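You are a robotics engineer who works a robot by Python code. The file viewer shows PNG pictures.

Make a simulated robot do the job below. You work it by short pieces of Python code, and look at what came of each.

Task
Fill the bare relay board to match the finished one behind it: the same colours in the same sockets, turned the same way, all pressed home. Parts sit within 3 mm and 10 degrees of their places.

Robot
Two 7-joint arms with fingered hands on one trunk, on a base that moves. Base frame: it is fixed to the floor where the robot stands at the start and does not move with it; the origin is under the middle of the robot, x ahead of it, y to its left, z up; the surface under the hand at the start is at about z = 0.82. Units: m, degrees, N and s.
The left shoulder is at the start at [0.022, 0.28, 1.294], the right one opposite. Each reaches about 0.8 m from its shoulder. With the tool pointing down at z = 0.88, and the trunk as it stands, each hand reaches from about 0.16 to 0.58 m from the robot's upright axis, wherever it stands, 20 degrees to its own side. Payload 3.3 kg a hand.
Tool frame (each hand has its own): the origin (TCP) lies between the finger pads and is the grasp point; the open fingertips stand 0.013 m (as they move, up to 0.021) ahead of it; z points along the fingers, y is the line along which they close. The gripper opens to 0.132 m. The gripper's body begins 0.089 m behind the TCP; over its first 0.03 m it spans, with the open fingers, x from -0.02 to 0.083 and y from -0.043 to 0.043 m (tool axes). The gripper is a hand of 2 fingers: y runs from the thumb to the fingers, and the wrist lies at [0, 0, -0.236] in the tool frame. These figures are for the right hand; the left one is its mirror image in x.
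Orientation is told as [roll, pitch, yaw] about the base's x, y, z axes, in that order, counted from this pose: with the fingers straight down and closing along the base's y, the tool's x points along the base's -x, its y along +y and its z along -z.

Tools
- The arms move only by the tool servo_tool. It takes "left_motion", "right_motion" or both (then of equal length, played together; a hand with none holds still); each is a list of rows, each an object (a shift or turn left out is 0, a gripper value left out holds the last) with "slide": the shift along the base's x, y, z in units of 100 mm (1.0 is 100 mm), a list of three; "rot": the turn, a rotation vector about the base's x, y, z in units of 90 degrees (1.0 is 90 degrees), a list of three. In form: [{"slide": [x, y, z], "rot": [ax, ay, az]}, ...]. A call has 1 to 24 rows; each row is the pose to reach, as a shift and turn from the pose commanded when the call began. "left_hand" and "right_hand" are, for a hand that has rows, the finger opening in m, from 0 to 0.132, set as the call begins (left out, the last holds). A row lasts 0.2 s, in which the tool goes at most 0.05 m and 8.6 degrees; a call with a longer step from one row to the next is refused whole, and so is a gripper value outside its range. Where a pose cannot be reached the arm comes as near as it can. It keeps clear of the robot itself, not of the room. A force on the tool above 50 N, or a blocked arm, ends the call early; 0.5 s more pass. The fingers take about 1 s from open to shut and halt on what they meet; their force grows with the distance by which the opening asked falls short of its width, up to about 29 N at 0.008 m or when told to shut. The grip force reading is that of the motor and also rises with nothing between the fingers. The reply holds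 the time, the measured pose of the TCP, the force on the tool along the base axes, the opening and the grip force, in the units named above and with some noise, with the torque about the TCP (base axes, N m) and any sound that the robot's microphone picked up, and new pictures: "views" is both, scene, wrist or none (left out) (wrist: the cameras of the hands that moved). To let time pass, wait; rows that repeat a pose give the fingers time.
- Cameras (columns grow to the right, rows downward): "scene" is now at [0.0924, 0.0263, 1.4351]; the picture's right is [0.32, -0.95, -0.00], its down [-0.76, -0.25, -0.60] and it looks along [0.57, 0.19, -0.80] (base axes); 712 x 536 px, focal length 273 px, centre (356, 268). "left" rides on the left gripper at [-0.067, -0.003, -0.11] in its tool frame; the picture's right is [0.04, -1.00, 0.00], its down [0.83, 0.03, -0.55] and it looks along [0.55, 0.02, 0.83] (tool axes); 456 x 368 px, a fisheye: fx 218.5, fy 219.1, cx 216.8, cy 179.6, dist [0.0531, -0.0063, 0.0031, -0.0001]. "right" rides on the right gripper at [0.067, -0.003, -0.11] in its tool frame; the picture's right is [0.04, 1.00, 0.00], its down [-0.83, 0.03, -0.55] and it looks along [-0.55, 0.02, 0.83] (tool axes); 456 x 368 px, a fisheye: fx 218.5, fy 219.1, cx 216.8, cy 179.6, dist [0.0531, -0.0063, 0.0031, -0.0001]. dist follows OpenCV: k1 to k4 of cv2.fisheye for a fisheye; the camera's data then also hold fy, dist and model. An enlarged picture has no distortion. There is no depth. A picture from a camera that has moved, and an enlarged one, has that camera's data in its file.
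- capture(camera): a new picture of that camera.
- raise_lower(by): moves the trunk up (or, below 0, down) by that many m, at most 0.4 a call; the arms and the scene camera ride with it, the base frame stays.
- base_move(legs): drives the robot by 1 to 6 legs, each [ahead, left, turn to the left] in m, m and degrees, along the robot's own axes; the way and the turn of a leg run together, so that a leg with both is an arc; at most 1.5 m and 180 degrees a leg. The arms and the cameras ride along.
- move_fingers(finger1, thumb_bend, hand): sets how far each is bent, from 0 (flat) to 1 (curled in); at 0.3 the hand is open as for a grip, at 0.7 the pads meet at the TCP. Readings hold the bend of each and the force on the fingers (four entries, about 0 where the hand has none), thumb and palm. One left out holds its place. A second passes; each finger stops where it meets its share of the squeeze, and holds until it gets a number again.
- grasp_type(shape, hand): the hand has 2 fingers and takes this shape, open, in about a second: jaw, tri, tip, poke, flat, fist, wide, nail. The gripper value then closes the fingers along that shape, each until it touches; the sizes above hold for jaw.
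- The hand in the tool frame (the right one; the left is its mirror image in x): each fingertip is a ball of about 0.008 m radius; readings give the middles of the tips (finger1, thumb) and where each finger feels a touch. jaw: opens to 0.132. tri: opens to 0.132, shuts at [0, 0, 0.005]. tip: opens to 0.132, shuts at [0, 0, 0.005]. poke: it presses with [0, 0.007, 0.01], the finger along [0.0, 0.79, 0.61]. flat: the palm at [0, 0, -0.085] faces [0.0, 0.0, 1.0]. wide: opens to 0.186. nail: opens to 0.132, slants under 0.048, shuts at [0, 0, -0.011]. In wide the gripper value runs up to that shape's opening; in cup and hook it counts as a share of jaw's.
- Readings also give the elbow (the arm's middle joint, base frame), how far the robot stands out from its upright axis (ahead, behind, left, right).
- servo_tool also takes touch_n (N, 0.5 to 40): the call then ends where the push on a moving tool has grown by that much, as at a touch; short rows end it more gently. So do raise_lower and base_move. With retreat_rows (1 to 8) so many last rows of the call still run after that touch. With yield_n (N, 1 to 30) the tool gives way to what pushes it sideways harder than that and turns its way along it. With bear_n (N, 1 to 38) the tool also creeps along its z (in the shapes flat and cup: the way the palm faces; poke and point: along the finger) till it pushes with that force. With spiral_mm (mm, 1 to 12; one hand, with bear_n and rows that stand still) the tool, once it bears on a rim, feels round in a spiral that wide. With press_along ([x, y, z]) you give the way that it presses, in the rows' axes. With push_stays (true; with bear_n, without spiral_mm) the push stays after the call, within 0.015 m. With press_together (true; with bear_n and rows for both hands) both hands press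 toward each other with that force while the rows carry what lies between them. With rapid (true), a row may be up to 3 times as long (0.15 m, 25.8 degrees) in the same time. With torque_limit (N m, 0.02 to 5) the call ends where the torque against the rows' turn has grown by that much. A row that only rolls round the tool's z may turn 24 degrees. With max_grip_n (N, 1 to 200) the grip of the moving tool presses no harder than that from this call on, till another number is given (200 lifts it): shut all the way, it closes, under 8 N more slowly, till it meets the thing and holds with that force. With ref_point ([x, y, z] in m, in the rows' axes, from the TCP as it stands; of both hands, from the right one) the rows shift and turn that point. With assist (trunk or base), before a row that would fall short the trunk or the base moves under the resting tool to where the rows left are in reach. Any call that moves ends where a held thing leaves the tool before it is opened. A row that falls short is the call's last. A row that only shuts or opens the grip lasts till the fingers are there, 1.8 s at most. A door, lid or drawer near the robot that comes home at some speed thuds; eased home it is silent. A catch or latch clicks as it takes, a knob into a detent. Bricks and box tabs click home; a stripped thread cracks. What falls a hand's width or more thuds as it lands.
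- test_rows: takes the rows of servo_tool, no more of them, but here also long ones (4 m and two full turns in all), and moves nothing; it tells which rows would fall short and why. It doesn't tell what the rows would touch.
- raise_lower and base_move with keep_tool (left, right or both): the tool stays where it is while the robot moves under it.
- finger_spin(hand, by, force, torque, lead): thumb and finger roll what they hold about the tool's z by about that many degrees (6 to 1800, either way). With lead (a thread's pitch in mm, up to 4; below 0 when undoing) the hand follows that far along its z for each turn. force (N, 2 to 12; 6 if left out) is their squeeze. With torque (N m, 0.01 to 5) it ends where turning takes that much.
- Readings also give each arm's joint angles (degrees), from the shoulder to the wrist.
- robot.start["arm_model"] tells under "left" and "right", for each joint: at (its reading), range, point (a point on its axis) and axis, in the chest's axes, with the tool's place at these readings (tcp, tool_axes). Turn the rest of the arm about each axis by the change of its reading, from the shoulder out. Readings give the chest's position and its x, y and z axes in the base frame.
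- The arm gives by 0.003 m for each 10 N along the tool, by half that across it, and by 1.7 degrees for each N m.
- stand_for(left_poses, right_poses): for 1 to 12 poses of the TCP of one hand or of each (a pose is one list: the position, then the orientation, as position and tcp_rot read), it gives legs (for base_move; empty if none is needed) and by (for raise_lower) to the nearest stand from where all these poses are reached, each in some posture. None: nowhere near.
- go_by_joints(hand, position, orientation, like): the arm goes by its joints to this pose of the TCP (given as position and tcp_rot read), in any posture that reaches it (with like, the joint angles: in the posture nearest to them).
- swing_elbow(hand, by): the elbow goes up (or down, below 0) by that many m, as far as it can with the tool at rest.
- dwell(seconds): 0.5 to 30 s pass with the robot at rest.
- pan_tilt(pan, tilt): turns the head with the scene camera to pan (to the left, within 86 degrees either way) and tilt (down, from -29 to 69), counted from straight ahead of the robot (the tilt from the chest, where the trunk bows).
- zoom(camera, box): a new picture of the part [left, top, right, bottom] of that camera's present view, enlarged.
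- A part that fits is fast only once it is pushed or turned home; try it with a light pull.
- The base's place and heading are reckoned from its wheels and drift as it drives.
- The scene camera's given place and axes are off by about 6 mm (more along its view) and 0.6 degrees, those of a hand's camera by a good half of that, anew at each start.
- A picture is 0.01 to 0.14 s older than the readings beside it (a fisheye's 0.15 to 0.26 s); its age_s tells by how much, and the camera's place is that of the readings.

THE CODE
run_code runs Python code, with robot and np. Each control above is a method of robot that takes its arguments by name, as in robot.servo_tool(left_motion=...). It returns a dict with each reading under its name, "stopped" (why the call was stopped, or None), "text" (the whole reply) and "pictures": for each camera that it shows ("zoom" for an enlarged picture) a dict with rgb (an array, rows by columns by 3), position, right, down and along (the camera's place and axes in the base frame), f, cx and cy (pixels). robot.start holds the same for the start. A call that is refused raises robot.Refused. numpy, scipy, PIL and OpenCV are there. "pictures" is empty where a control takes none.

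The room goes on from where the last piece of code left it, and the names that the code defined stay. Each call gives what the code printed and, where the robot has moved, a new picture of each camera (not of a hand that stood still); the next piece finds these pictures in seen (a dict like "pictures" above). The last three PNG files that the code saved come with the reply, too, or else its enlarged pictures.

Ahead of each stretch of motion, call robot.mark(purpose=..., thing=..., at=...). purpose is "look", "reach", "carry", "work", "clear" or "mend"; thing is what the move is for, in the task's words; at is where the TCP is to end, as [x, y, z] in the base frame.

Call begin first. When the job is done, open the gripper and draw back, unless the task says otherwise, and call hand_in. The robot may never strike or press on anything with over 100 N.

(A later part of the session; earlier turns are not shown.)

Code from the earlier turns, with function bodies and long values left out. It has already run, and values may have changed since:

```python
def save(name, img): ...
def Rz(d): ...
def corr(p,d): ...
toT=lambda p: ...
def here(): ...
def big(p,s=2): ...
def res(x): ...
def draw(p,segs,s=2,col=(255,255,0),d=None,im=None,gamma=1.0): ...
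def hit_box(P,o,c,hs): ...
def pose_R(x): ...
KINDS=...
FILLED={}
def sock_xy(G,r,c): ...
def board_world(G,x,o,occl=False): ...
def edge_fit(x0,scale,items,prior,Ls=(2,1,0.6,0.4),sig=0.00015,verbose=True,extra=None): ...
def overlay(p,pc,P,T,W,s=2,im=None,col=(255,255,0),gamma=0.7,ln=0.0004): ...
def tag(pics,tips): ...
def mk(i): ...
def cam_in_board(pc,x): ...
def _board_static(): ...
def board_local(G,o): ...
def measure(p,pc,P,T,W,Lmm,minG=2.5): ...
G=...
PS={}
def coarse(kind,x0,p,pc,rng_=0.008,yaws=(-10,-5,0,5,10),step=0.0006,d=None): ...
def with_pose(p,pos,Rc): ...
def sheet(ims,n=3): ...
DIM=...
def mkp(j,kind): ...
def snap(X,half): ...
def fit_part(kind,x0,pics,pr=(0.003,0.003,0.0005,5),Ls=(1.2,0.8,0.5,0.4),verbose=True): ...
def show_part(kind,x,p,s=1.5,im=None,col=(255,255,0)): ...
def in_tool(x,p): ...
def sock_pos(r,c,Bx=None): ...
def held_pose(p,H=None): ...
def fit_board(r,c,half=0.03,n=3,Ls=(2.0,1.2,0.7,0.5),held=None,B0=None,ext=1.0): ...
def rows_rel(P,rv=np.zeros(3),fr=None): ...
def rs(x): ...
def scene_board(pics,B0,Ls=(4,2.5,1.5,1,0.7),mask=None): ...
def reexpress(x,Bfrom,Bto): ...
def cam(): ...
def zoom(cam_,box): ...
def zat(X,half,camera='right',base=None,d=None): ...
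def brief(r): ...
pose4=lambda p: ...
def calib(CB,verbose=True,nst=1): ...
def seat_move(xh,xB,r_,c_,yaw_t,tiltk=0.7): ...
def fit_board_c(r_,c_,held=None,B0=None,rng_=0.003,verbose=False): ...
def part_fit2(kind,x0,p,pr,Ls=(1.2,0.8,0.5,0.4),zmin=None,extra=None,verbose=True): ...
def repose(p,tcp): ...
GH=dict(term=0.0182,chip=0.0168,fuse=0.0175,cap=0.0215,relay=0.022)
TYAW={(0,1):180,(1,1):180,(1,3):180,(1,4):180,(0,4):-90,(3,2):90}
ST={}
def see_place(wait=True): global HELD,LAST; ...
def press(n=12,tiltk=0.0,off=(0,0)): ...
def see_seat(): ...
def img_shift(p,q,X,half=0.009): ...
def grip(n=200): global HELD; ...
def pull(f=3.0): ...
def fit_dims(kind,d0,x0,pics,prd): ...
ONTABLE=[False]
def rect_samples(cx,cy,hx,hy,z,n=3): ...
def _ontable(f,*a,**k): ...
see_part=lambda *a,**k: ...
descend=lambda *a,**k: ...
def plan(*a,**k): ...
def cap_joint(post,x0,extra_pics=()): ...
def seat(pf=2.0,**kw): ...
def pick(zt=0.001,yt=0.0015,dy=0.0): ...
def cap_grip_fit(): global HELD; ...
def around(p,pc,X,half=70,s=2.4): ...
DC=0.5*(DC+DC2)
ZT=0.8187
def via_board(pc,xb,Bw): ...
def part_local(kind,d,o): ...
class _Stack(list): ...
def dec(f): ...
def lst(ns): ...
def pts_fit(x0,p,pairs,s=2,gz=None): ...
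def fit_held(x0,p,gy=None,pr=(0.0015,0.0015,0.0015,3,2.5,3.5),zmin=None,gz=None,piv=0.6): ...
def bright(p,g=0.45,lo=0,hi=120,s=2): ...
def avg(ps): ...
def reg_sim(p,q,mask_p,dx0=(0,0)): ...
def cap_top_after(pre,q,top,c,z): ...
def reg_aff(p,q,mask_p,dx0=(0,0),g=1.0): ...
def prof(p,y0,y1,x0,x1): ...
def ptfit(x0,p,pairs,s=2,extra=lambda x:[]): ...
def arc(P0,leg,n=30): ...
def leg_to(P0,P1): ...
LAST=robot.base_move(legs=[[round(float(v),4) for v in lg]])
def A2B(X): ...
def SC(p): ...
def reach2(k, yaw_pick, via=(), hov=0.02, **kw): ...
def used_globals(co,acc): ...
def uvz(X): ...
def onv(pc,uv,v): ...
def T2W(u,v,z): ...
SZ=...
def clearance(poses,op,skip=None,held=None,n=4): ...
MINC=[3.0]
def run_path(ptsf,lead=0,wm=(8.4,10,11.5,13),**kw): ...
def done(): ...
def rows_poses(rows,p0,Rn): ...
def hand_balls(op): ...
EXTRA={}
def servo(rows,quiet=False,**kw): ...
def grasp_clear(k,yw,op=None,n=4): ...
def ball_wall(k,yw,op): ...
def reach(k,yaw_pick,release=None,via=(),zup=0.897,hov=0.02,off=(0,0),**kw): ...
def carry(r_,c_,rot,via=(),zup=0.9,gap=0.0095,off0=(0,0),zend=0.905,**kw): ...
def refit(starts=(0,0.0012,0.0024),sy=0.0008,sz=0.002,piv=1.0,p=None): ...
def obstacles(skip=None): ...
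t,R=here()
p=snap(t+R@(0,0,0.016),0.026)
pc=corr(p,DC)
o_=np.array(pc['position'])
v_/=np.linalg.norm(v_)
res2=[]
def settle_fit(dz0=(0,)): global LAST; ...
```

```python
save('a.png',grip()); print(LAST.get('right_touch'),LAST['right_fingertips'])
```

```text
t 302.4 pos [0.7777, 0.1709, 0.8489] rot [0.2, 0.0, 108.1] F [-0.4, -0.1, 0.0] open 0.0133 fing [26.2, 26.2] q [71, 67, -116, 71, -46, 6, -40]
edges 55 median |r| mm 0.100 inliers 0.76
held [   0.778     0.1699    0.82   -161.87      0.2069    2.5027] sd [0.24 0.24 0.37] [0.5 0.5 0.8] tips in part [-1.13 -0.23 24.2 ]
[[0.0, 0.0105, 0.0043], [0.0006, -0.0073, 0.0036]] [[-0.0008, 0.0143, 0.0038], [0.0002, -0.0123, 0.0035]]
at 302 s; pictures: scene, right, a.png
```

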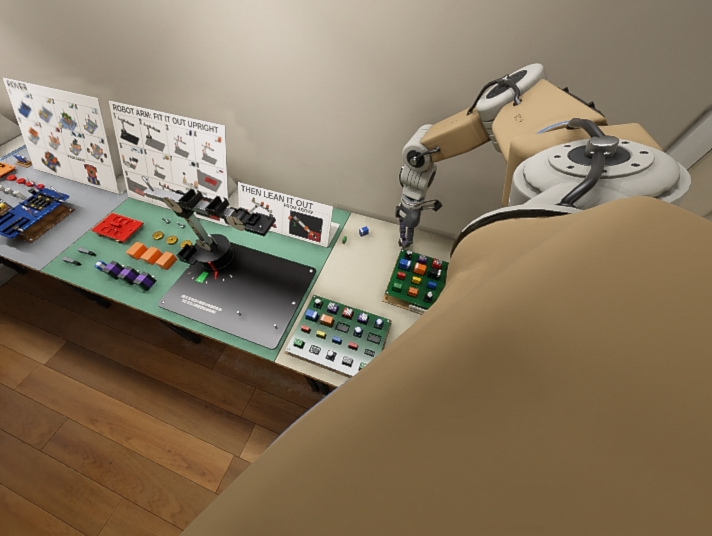

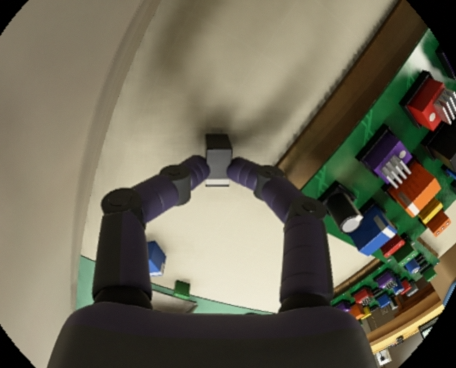

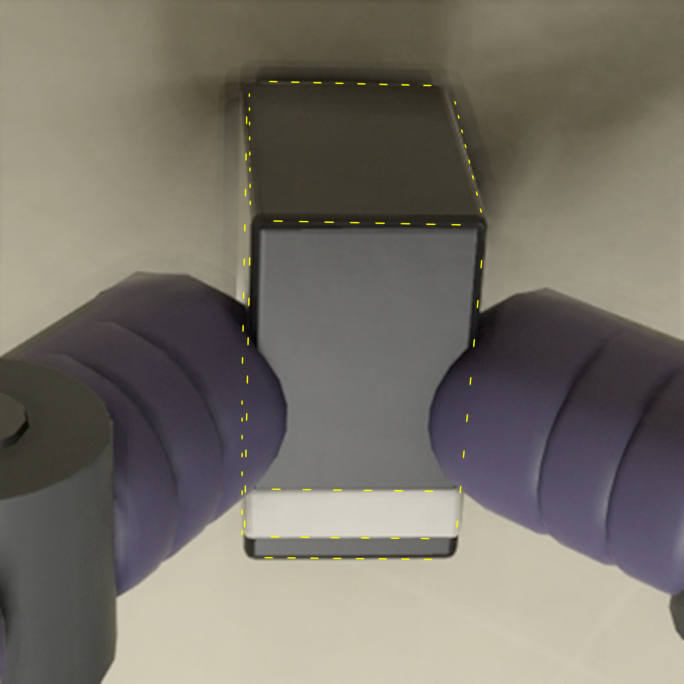

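```python
r=carry(1,2,153,zup=0.905,off0=(0.002,0.008),via=[T2W(0.41,0.335,0.908)],zend=0.908,gap=0.0105)
if r:
    save('b.png',see_place()); outs=refit((0,0.0012))
```

```text
rows 23 turn 152.7 clear mm [(11.5, 'finished pcb', 0, 8), (11.5, 'seated 02 fins', 68, 1), (13.0, 'seated 11', 62, 57), (15.5, 'seated 02', 68, 0)]
t 307.9 pos [0.4643, 0.2971, 0.8752] rot [-0.1, -0.4, -99.1] F [-0.7, 0.5, -0.4] open 0.0133 fing [26.2, 26.2] q [82, 30, -125, 118, -56, -24, -117]
edges 49 median |r| mm 0.064 inliers 1.00
held [ 0.4638  0.2974  0.8469 -9.2929 -0.232   3.9339] sd [0.17 0.23 0.35] [0.5 0.5 0.7] tips in part [-1.1  -0.3  24.04]
edges 107 median |r| mm 0.092 inliers 0.90
board [ 0.4451  0.3     0.8364 -9.2051  0.1201 -0.056 ] sd [0.08 0.12 0.13] | in socket mm [-0.06  0.43 10.44] turn -0.09
edges 49 median |r| mm 0.045 inliers 1.00
  tips [-1.05 -0.48 23.69] tilt [-0.09  3.85] in socket [-0.06  0.67 10.79] sd [0.17 0.3  0.58]
edges 49 median |r| mm 0.049 inliers 1.00
  tips [-1.06 -0.44 23.74] tilt [-0.06  3.9 ] in socket [-0.06  0.65 10.74] sd [0.17 0.3  0.58]
at 308 s; pictures: scene, right, b.png
```

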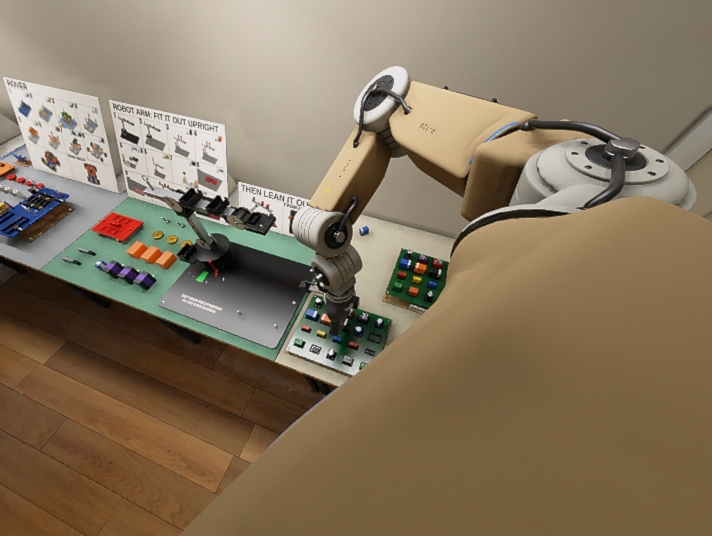

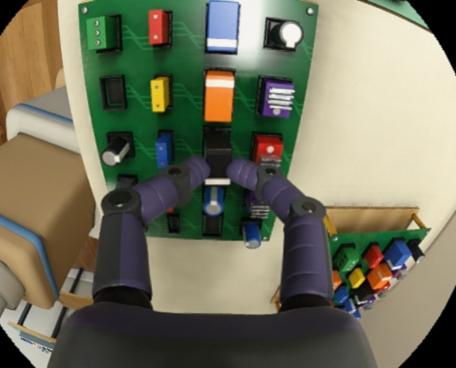

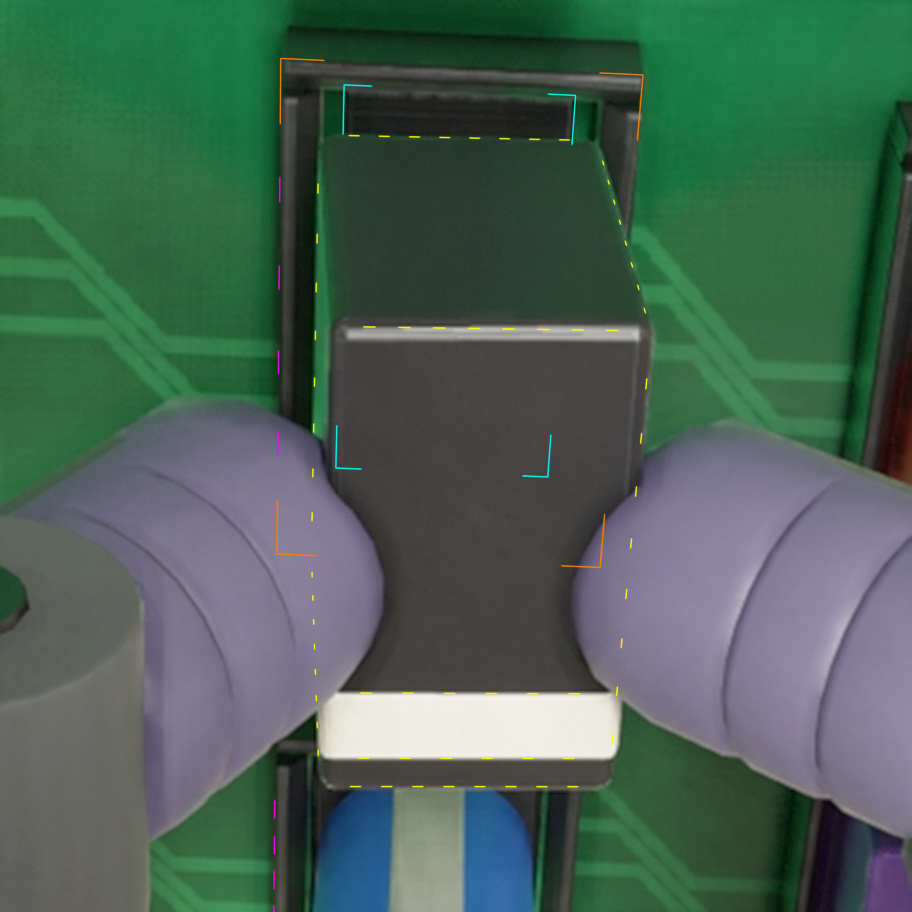

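```python
ST['xh']=0.5*outs[1]+0.5*ST['xh']; HELD=in_tool(ST['xh'],ST['hp'])
seat(n=12,pf=1.2,tiltk=0,off=(-0.0007,0))
```

```text
move mm [ -0.71  -0.43 -10.59] turn [-0.   -0.    0.08]
t 311.3 pos [0.4642, 0.2963, 0.8646] rot [-0.1, -0.3, -99.1] F [-0.5, -0.3, 2.7] open 0.0142 fing [28.7, 29.7] q [80, 30, -126, 116, -55, -25, -119]
   > heard: snap
   > stopped in row 11 (right hand): the force on the tool changed by as much as was asked; the commanded pose now lies on the row's line, as far along as the tool got
t 312.0 pos [0.4642, 0.2963, 0.8648] rot [-0.1, -0.4, -99.1] F [-1.3, -0.8, -0.3] open 0.0142 fing [27.7, 29.0] q [80, 30, -126, 116, -55, -25, -119]
edges 106 median |r| mm 0.075 inliers 0.88
by the grip, in socket mm [-0.76 -0.73 -1.69] tips [[-0.0005, 0.0128, 0.0029], [0.0006, -0.0117, 0.0038]]
seated True rim False
at 312 s; pictures: scene, right, c.png
```

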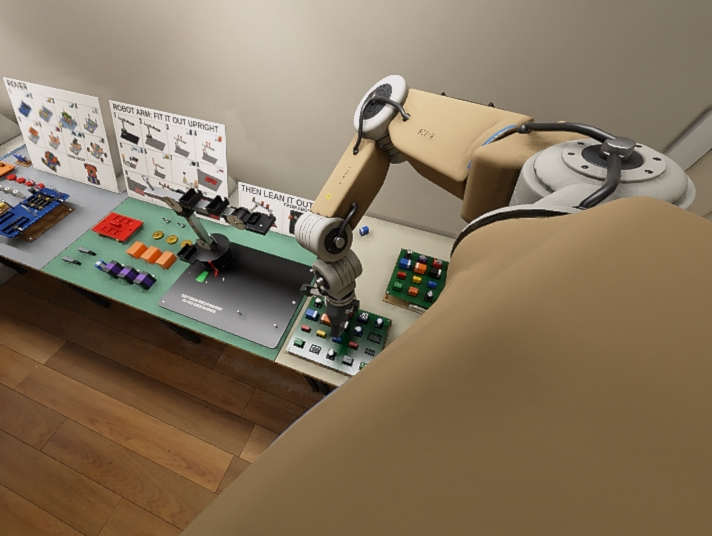

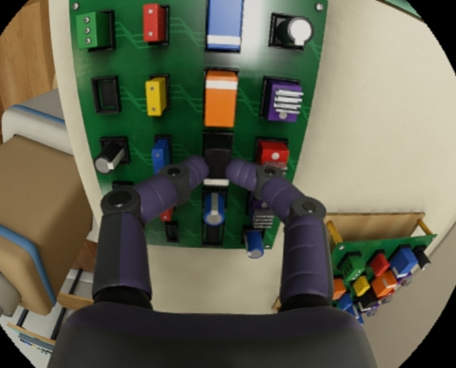

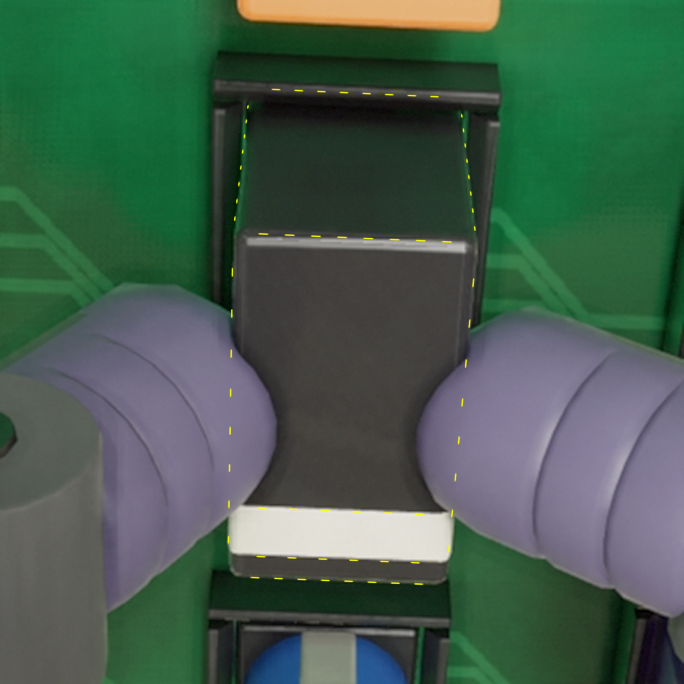

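```python
MINC[0]=0.2
r=reach('termO',PS['termO'][3]+90,release=0.019,zup=0.902,via=[T2W(0.24,0.255,0.92),T2W(0.40,0.08,0.92)],off=(-0.006,0))
MINC[0]=3
if r: save('b.png',see_part()); print(uvz(np.array(LAST['right_elbow'])),toT(ST['x'][:2]))
```

```text
rows 20 turn -98.1 clear mm [(1.5, 'seated 02 fins', 0, 2), (5.3, 'seated 02', 0, 1), (7.5, 'seated 22', 0, 23), (12.9, 'wall', 56, 52)]
t 317.5 pos [0.7239, -0.0922, 0.8737] rot [0.1, 0.1, 163.1] F [-0.7, 0.1, -0.3] open 0.0183 fing [0.0, 0.1] q [90, 112, -135, 86, -45, 2, -127]
edges 55 median |r| mm 0.087 inliers 0.98
part [ 0.7284 -0.0925  0.8192 71.2362] sd [0.27 0.11 0.65] 0.68 moved [-1.2  1.   0.5]
[ 0.318 -0.05   1.32 ] [0.4542 0.0226]
at 318 s; pictures: scene, right, b.png
```

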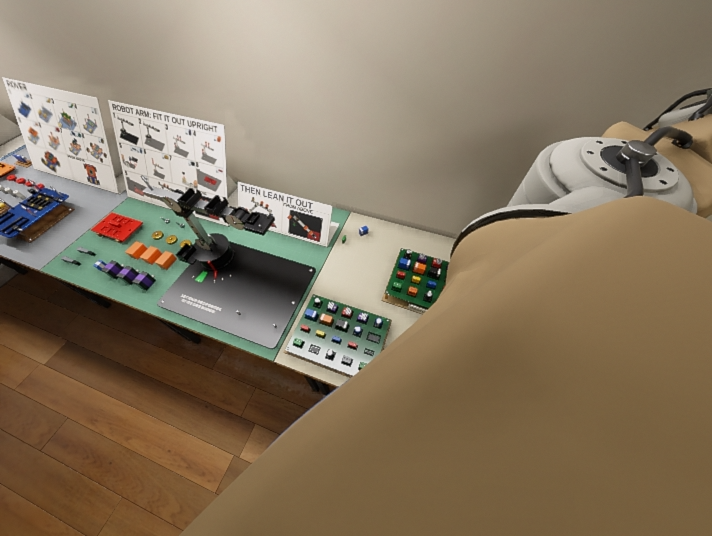

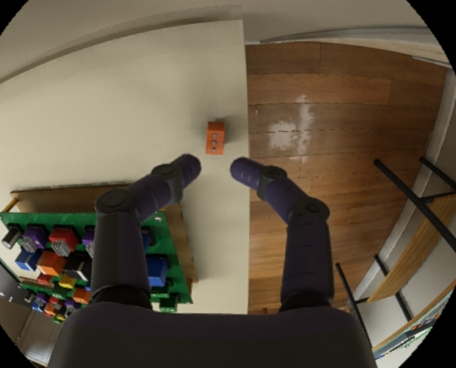

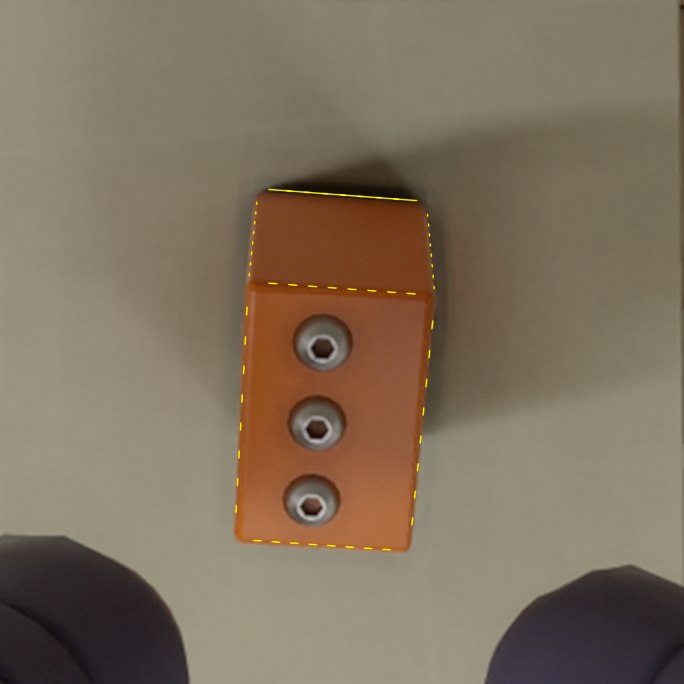

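```python
zb=zoom('scene',[280,285,400,380]); save('c.png',big(zb,2))
EXTRA['touch_n']=5
ok=pick(yt=0.002,dy=0.0005)
```

```text
t 319.4 pos [0.7283, -0.0927, 0.842] rot [-0.2, 0.2, 161.0] F [-0.7, 0.7, 0.3] open 0.0218 fing [0.0, 0.0] q [118, 119, -146, 74, -56, -5, -139]
edges 55 median |r| mm 0.069 inliers 0.98
tips in part mm [ 0.3   1.24 18.34] yaw off 0.65 table 0.8189
t 320.6 pos [0.7286, -0.0927, 0.8422] rot [-0.2, 0.2, 161.0] F [-0.7, -0.5, 0.3] open 0.009 fing [28.2, 28.4] q [118, 119, -146, 74, -56, -5, -139]
edges 35 median |r| mm 0.080 inliers 0.91
held [ 0.7296 -0.0936  0.8213 70.9591  0.1209 -2.773 ] sd [0.24 0.18 0.48] [0.5 0.5 0.8] tips in part [ 1.29  1.21 16.81]
pick ok True
at 321 s; pictures: scene, right, c.png, a.png
```

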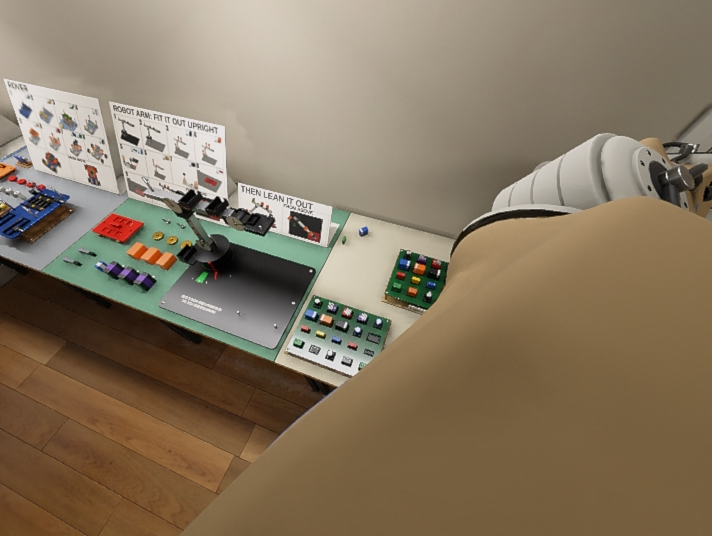

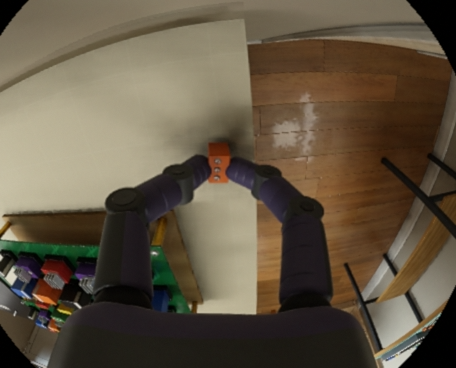

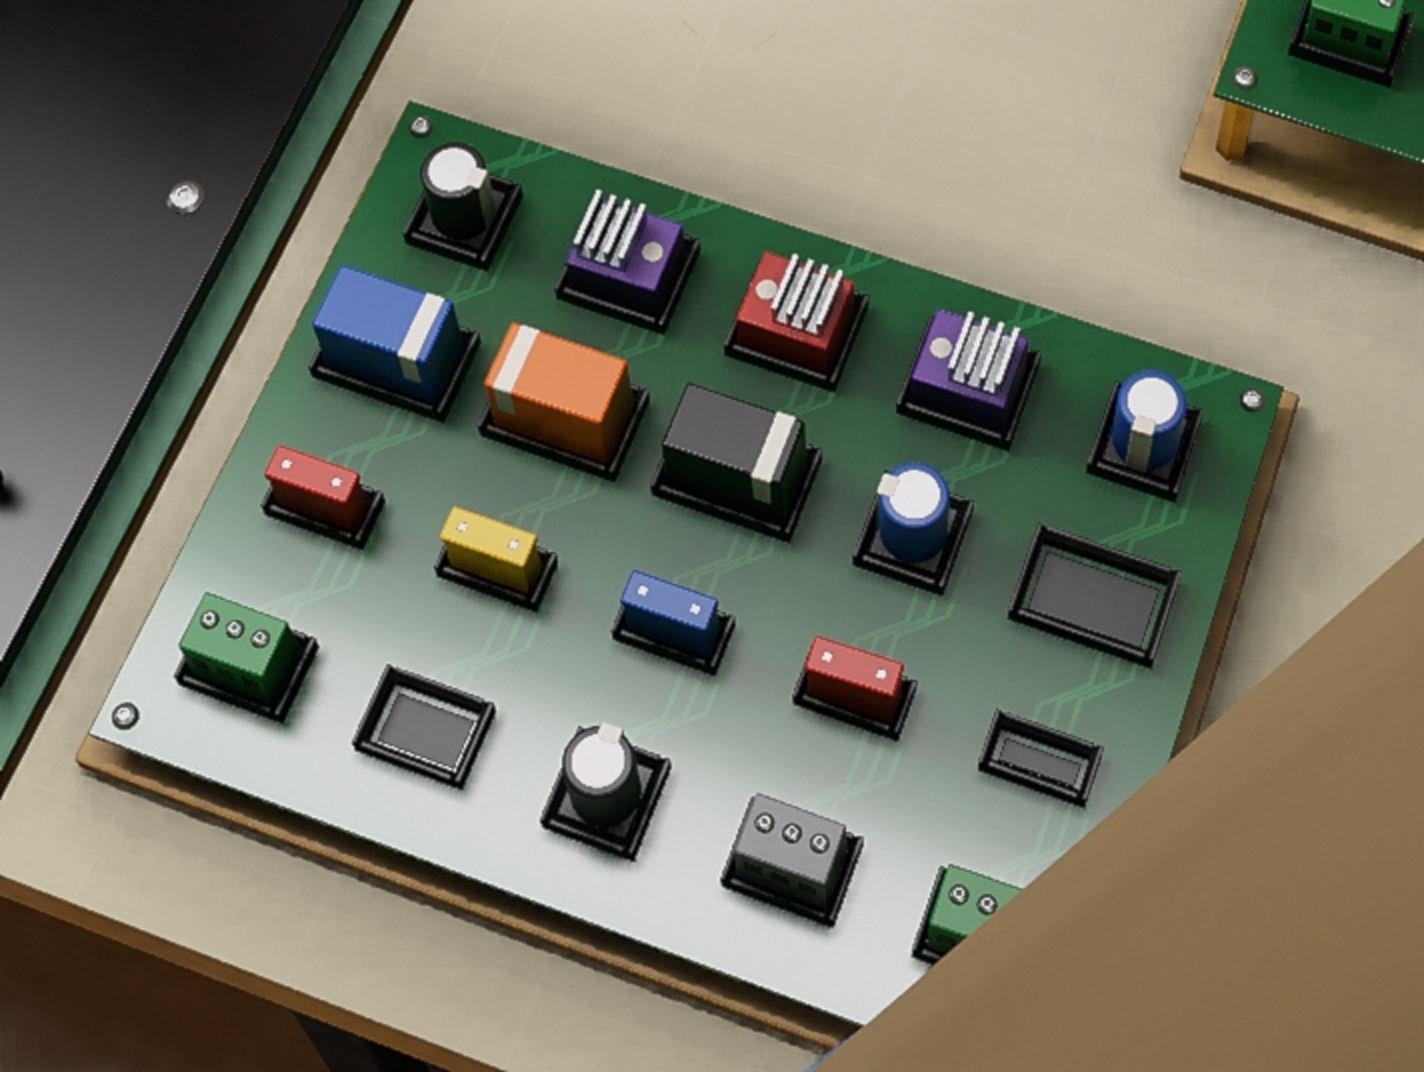

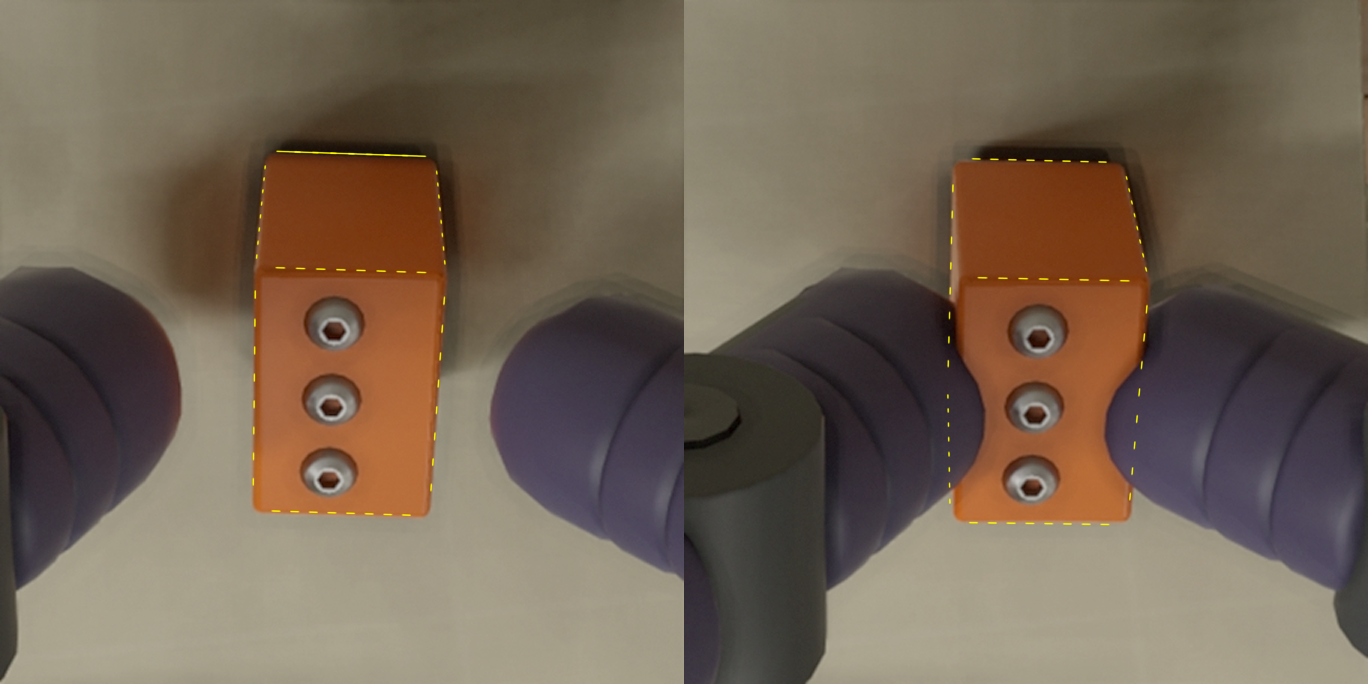

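```python
r=carry(3,1,-80,zup=0.922,off0=(-0.012,0.004),via=[T2W(0.24,0.235,0.922)],zend=0.9,vmax=0.048)
if r:
    save('b.png',see_place()); outs=refit((0,0.0012))
```

```text
rows 20 turn -80.1 clear mm [(9.2, 'wall', 0, 52), (11.6, 'finished part 04', 21, 56), (12.3, 'finished part 14', 23, 56), (12.8, 'seated 21', 59, 23)]
t 325.7 pos [0.3968, 0.3517, 0.867] rot [0.1, -0.2, 81.0] F [1.1, 0.2, -0.5] open 0.0083 fing [26.7, 26.7] q [74, 16, -114, 107, -66, -23, 70]
edges 35 median |r| mm 0.027 inliers 1.00
held [ 0.3962  0.3514  0.8457 -9.0738  0.7092 -3.7062] sd [0.19 0.23 0.39] [0.5 0.5 0.9] tips in part [ 1.34  1.21 16.63]
edges 48 median |r| mm 0.082 inliers 0.75
board [ 0.446   0.3013  0.8372 -9.2246  0.0465  0.0532] sd [0.11 0.12 0.33] | in socket mm [-0.19 -0.56  8.44] turn 0.15
edges 35 median |r| mm 0.036 inliers 1.00
  tips [ 1.37  1.15 16.65] tilt [ 0.36 -3.85] in socket [-0.17 -0.61  8.42] sd [0.19 0.39 0.72]
edges 35 median |r| mm 0.033 inliers 1.00
  tips [ 1.37  1.13 16.66] tilt [ 0.34 -3.85] in socket [-0.17 -0.6   8.41] sd [0.19 0.38 0.72]
at 326 s; pictures: scene, right, b.png
```

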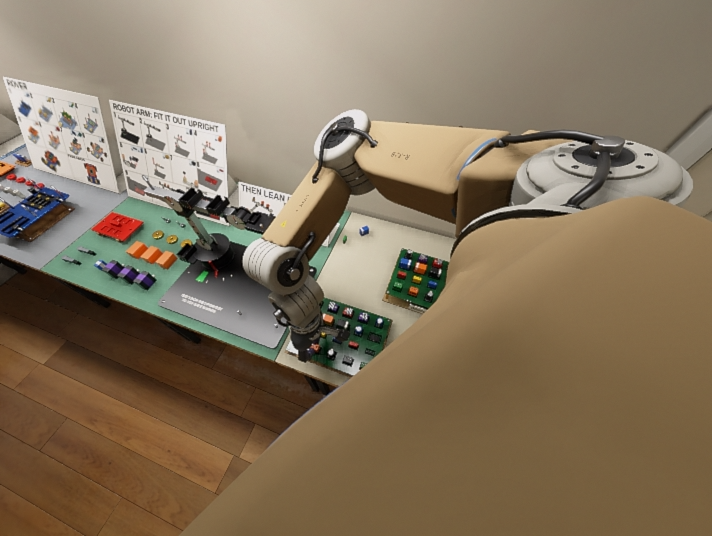

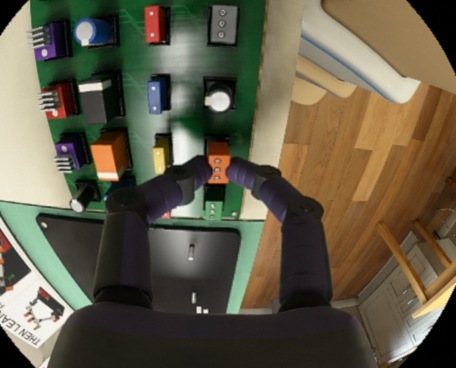

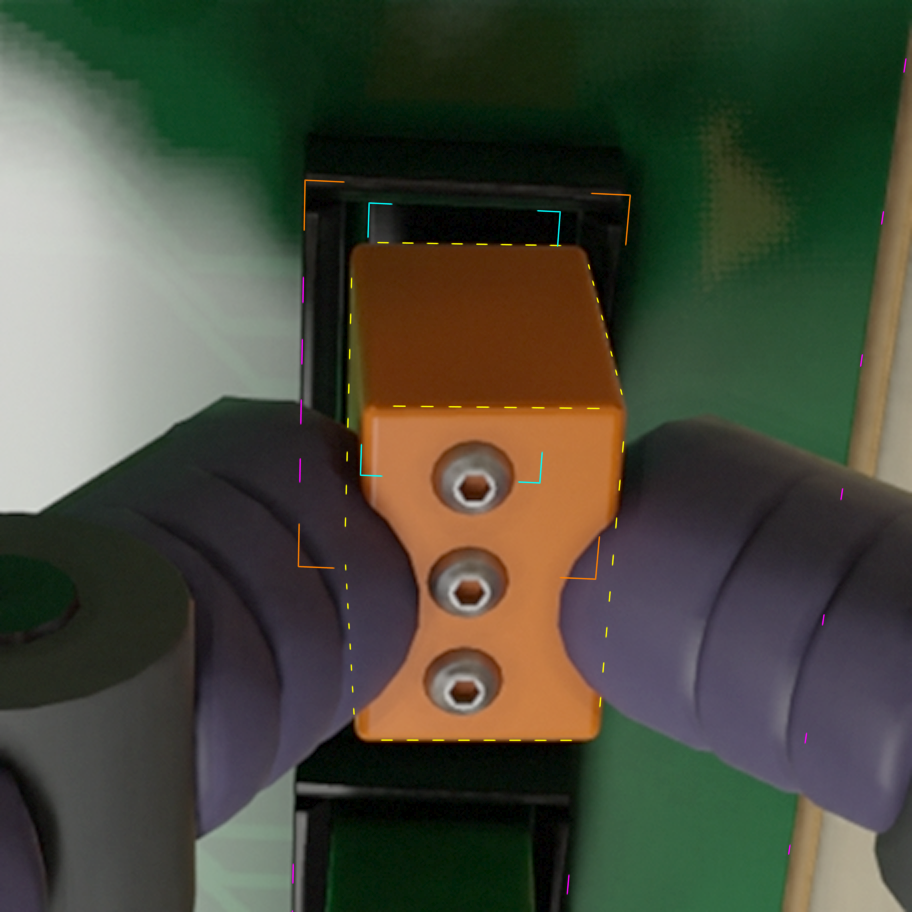

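```python
def show_sock(p,xB,rc,kind,s=2,lo=3,hi=110):
    pc=corr(p,DC); im=big(bright(p,0.6,lo,hi),s)
    S=sock_pos(*rc,xB); Rb=pose_R(xB); a=G[kind+'a']; b=G[kind+'b']
    for e,z_,col in((0,0.0001,(0,255,255)),(G['ot'],G['H'],(255,128,0)),(G['ob'],0,(255,0,255))):
        Cn=[S+Rb@[sa*(a+e),sb*(b+e),z_] for sa,sb in((1,1),(1,-1),(-1,-1),(-1,1))]
        for i in range(4):
            for f0,f1 in((0,0.12),(0.88,1)):
                im=draw(pc,[(Cn[i]+(Cn[(i+1)%4]-Cn[i])*f0,Cn[i]+(Cn[(i+1)%4]-Cn[i])*f1)],s,col,None,im)
    return im
t,R=here(); qa=avg([snap(t+R@(0,0,0.016),0.024) for _ in range(5)])
save('a.png',show_sock(qa,ST['xB'],(3,1),'term'))
xB=ST['xB']; ims=[]
for p in ST['pics']:
    pc=corr(p,DC); ims.append(overlay(p,pc,*board_world(G,xB,pc['position'],True),s=1,col=(255,0,255)))
save('b.png',sheet(ims,3))
lst(['board_local','board_world'])
```

```text
##### board_local (G, o)
r=BS.T#0; c=#1; typ=#2; ax=#3; s=#4; f=#5; @94; for in np.array; k=it; append G[(k+'a')]; jump 94; @118; []; k=KI; a=?(?)[BKI]; @202; for in np.array; k=it; append G[(k+'b')]; jump 202; @226; []; k=KI; b=?(?)[BKI]; H=G['H']; cx=((1.5-r)*G['pu']); cy=((2-c)*G['pv']); e=np.choose(typ.astype(int),[0,G['ot'],G['ob']]); z=np.choose(typ.astype(int),[0.0001,H,0]); P=np.c_[((cx+np.where((ax==0),(s*(a+e)),(f*a))),(cy+np.where((ax==1),(s*(b+e)),(f*b))),z)]; out=np.c_[(np.where((ax==0),s,0),np.where((ax==1),s,0),(0*s))]; T=np.c_[(np.where((ax==1),1.0,0),np.where((ax==0),1.0,0),(0*s))]; v=(P-o); T=((T*np.sign((np.cross(v,T)*out).sum(1))[(:,None)])*2); lean=(-(v*out).sum(1)/np.abs(v[(:,2)])); @1288; for in range(4); i=it; @1326; for in []; j=it; append ((i,j) in FILLED); jump 1326; @1358; []; j=np.array; append range(5); jump 1288; @1372; j=?; i=?; filled=?(?)[(r.astype(int),c.astype(int))]; Q=(P-(v*((H*0.8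)/np.abs(v[(:,2)]))[(:,None)])); seen_=((np.abs((Q[(:,0)]-cx))<(a+0.0009))&(np.abs((Q[(:,1)]-cy))<(b+0.0009))); UNARY_INVERT ; W=np.where((typ==0),((0.7*seen_)*filled),np.where((typ==1),(1.0*(lean<0.02)),(0.0*(lean>0.15)))); P2=box_samples([G['du'],G['dv'],-0.0008],[G['hu'],G['hv'],0.0008],0,o,n=24,span=0.97,crease=0)#0; T2=#1; W2=#2; W2=((W2*(np.abs(T2[(:,2)])<0.5))*(P2[(:,2)]>-0.0008)); return (np.vstack([P,P2]),np.vstack([T,T2]),np.r_[(W,W2)]); k=?; k=?; j=?; j=?; i=?
##### board_world (G, x, o, occl=False)
R=pose_R(x); t=np.asarray(x[:3]); ol=(R.T@(o-t)); P=board_local(G,ol)#0; T=#1; W=#2; IF_FALSE occl ->408; @158; for in FILLED; r=it#0; c=#1; k=KINDS[r][c]; d=DIM[k]; IF_FALSE (k=='chip') ->232; jump 234 [0.008]; @232; @234; hh=(0.008+0.001); append (hh/2); UNARY_INVERT ; W=(W*hit_box(P,ol,sock_xy(G,r,c),np.array([((d[0]/2)+0.001),((d[1]/2)+0.001),((hh/2)+0.001)]))); jump 158; @404; d[2]; @408; return (((P@R.T)+t),(T@R.T),W)
at 326 s; pictures: a.png, b.png
```

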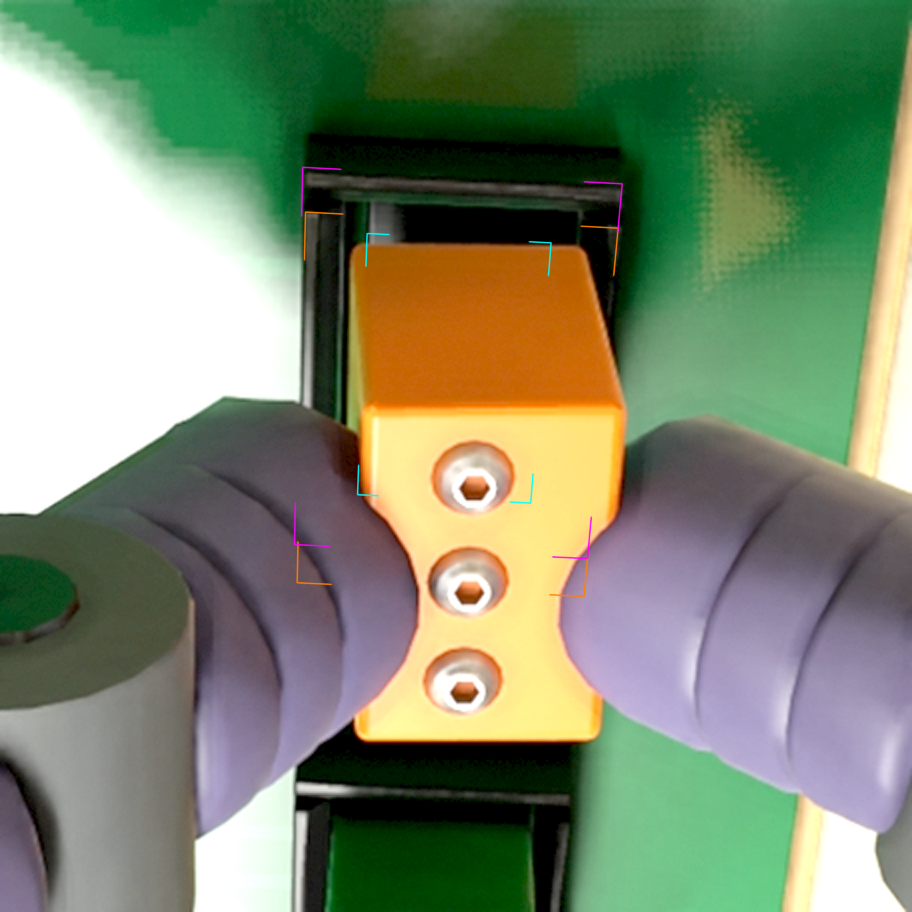

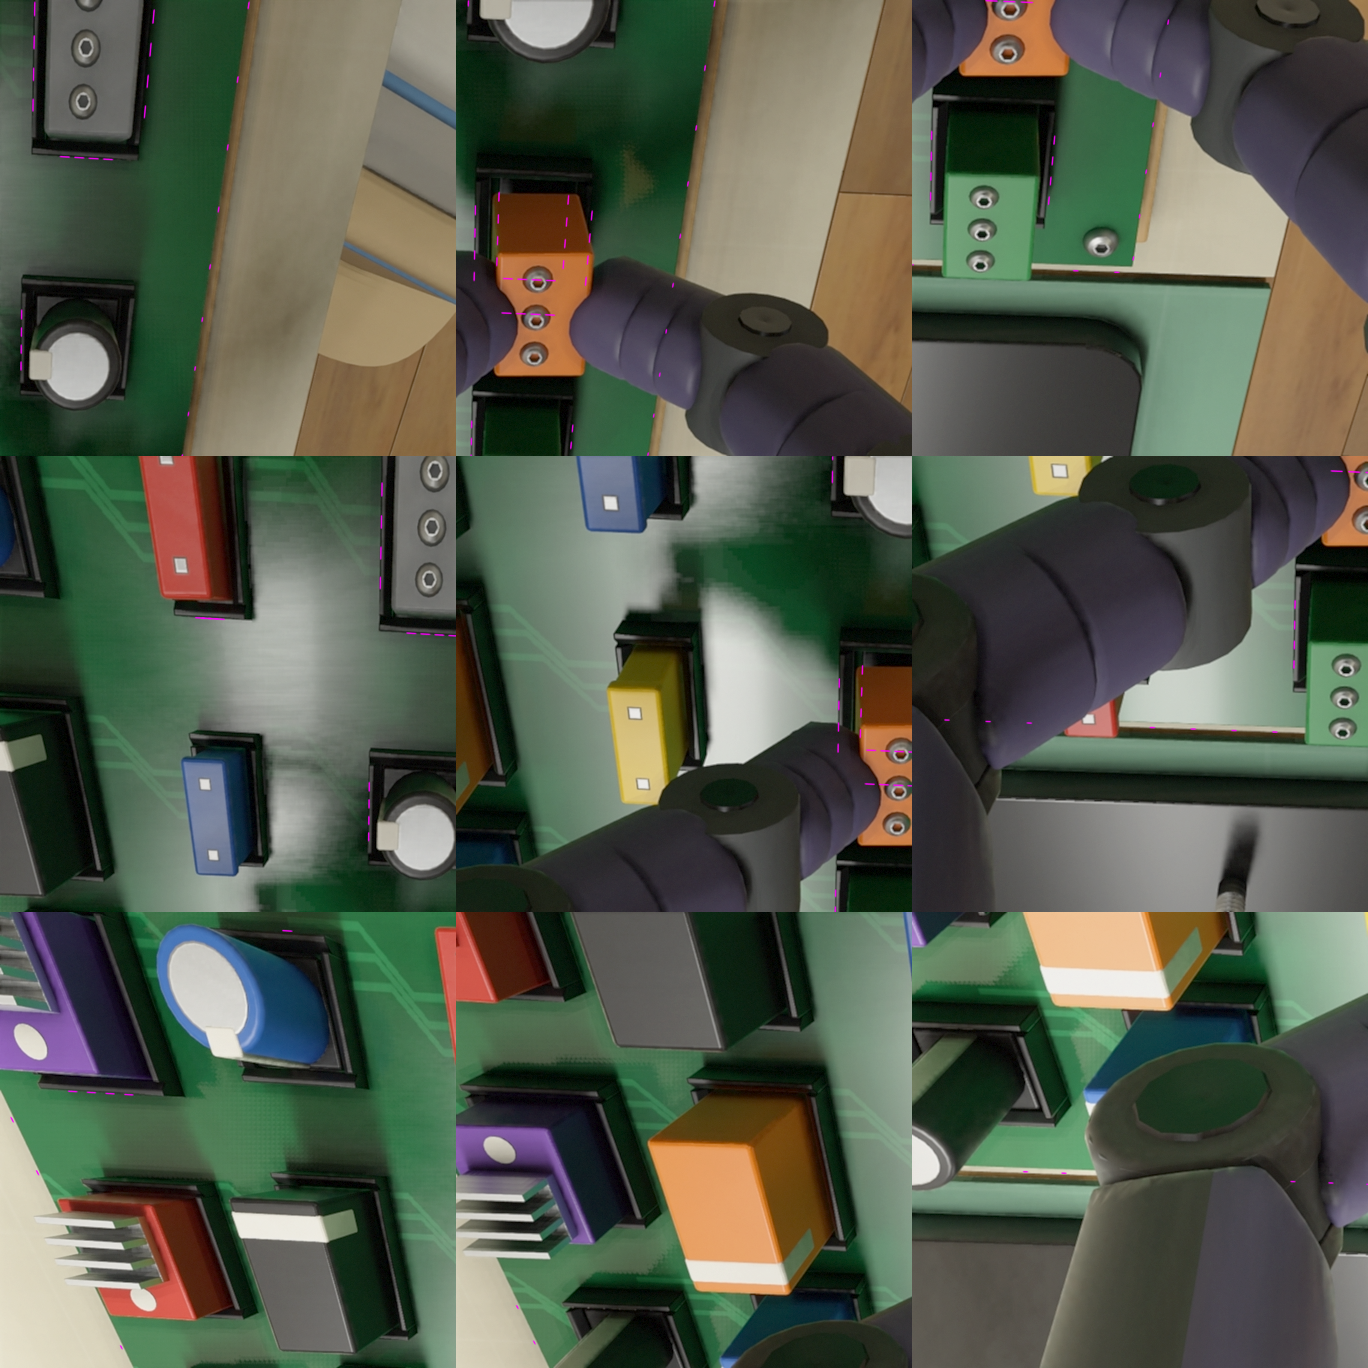

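```python
def seated_world(x,o,occl,held=None,use=None):
    Rb=pose_R(x); t_=np.asarray(x[:3]); ol=Rb.T@(o-t_); Ps=[];Ts=[];Ws=[]
    for (r_,c_) in (use if use is not None else FILLED):
        k=KINDS[r_][c_]; Rp=Rz(TYAW.get((r_,c_),0)); c0=np.r_[sock_xy(G,r_,c_),0]
        P,T,W=part_local(k,DIM[k],Rp.T@(ol-c0)); W=W*(P[:,2]>0.009); P=P@Rp.T+c0; T=T@Rp.T
        if occl:
            for (r2,c2) in FILLED:
                if (r2,c2)==(r_,c_): continue
                s_=np.array(SZ[KINDS[r2][c2]]); W=W*~hit_box(P,ol,np.r_[sock_xy(G,r2,c2),s_[2]/2],s_/2+0.001)
        Ps.append(P);Ts.append(T);Ws.append(W)
    P=np.vstack(Ps)@Rb.T+t_; T=np.vstack(Ts)@Rb.T; W=np.concatenate(Ws)
    return P,T,W
def fit_board2(pics,x0,held=None,Ls=(1.2,0.8,0.5,0.4)):
    def mf(x,o,occl):
        P1,T1,W1=board_world(G,x,o,occl); P2,T2,W2=seated_world(x,o,occl)
        P=np.vstack([P1,P2]);T=np.vstack([T1,T2]);W=np.r_[W1,W2]
        if occl and held:
            kind,xh_=held; Rh=pose_R(xh_); s_=np.array(SZ[kind])
            W=W*~hit_box((P-xh_[:3])@Rh,Rh.T@(o-xh_[:3]),[0,0,s_[2]/2],s_/2+0.0015)
        return P,T,W
    x,sd,M=edge_fit(x0,[0.001]*3+[0.3]*3,[(pics,lambda x,p:corr(p,DC),mf)],(0.003,0.003,0.002,0.5,0.15,0.15),Ls=Ls)
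    return x,sd,mf
x0=ST['xB'].copy(); x0[4:]=0
xB2,sd,mf2=fit_board2(ST['pics'],x0,held=('term',ST['xh'])); print(xB2.round(4),(sd[:3]*1000).round(2))
print(((Rz(xB2[3]).T@(ST['xh'][:3]-sock_pos(3,1,xB2)))*1000).round(2))
save('b.png',sheet([overlay(p,corr(p,DC),*mf2(xB2,corr(p,DC)['position'],True),s=1,col=(255,0,255)) for p in ST['pics']],3))
def show_sock(p,xB,rc,kind,s=2,lo=3,hi=110):
    im=big(bright(p,0.6,lo,hi),s)
    S=sock_pos(*rc,xB); Rb=pose_R(xB); a=G[kind+'a']; b=G[kind+'b']
    for e,z_,col in((0,0.0001,(0,255,255)),(G['ot'],G['H'],(255,128,0))):
        Cn=[S+Rb@[sa*(a+e),sb*(b+e),z_] for sa,sb in((1,1),(1,-1),(-1,-1),(-1,1))]
        for i in range(4):
            for f0,f1 in((0,0.12),(0.88,1)):
                im=draw(p,[(Cn[i]+(Cn[(i+1)%4]-Cn[i])*f0,Cn[i]+(Cn[(i+1)%4]-Cn[i])*f1)],s,col,None,im)
    return im
save('a.png',show_sock(qa,xB2,(3,1),'term'))
```

```text
edges 519 median |r| mm 0.120 inliers 0.83
[ 0.4461  0.3012  0.8365 -9.1842  0.0052  0.058 ] [0.05 0.04 0.09]
[-0.32 -0.45  9.1 ]
at 326 s; pictures: b.png, a.png
```

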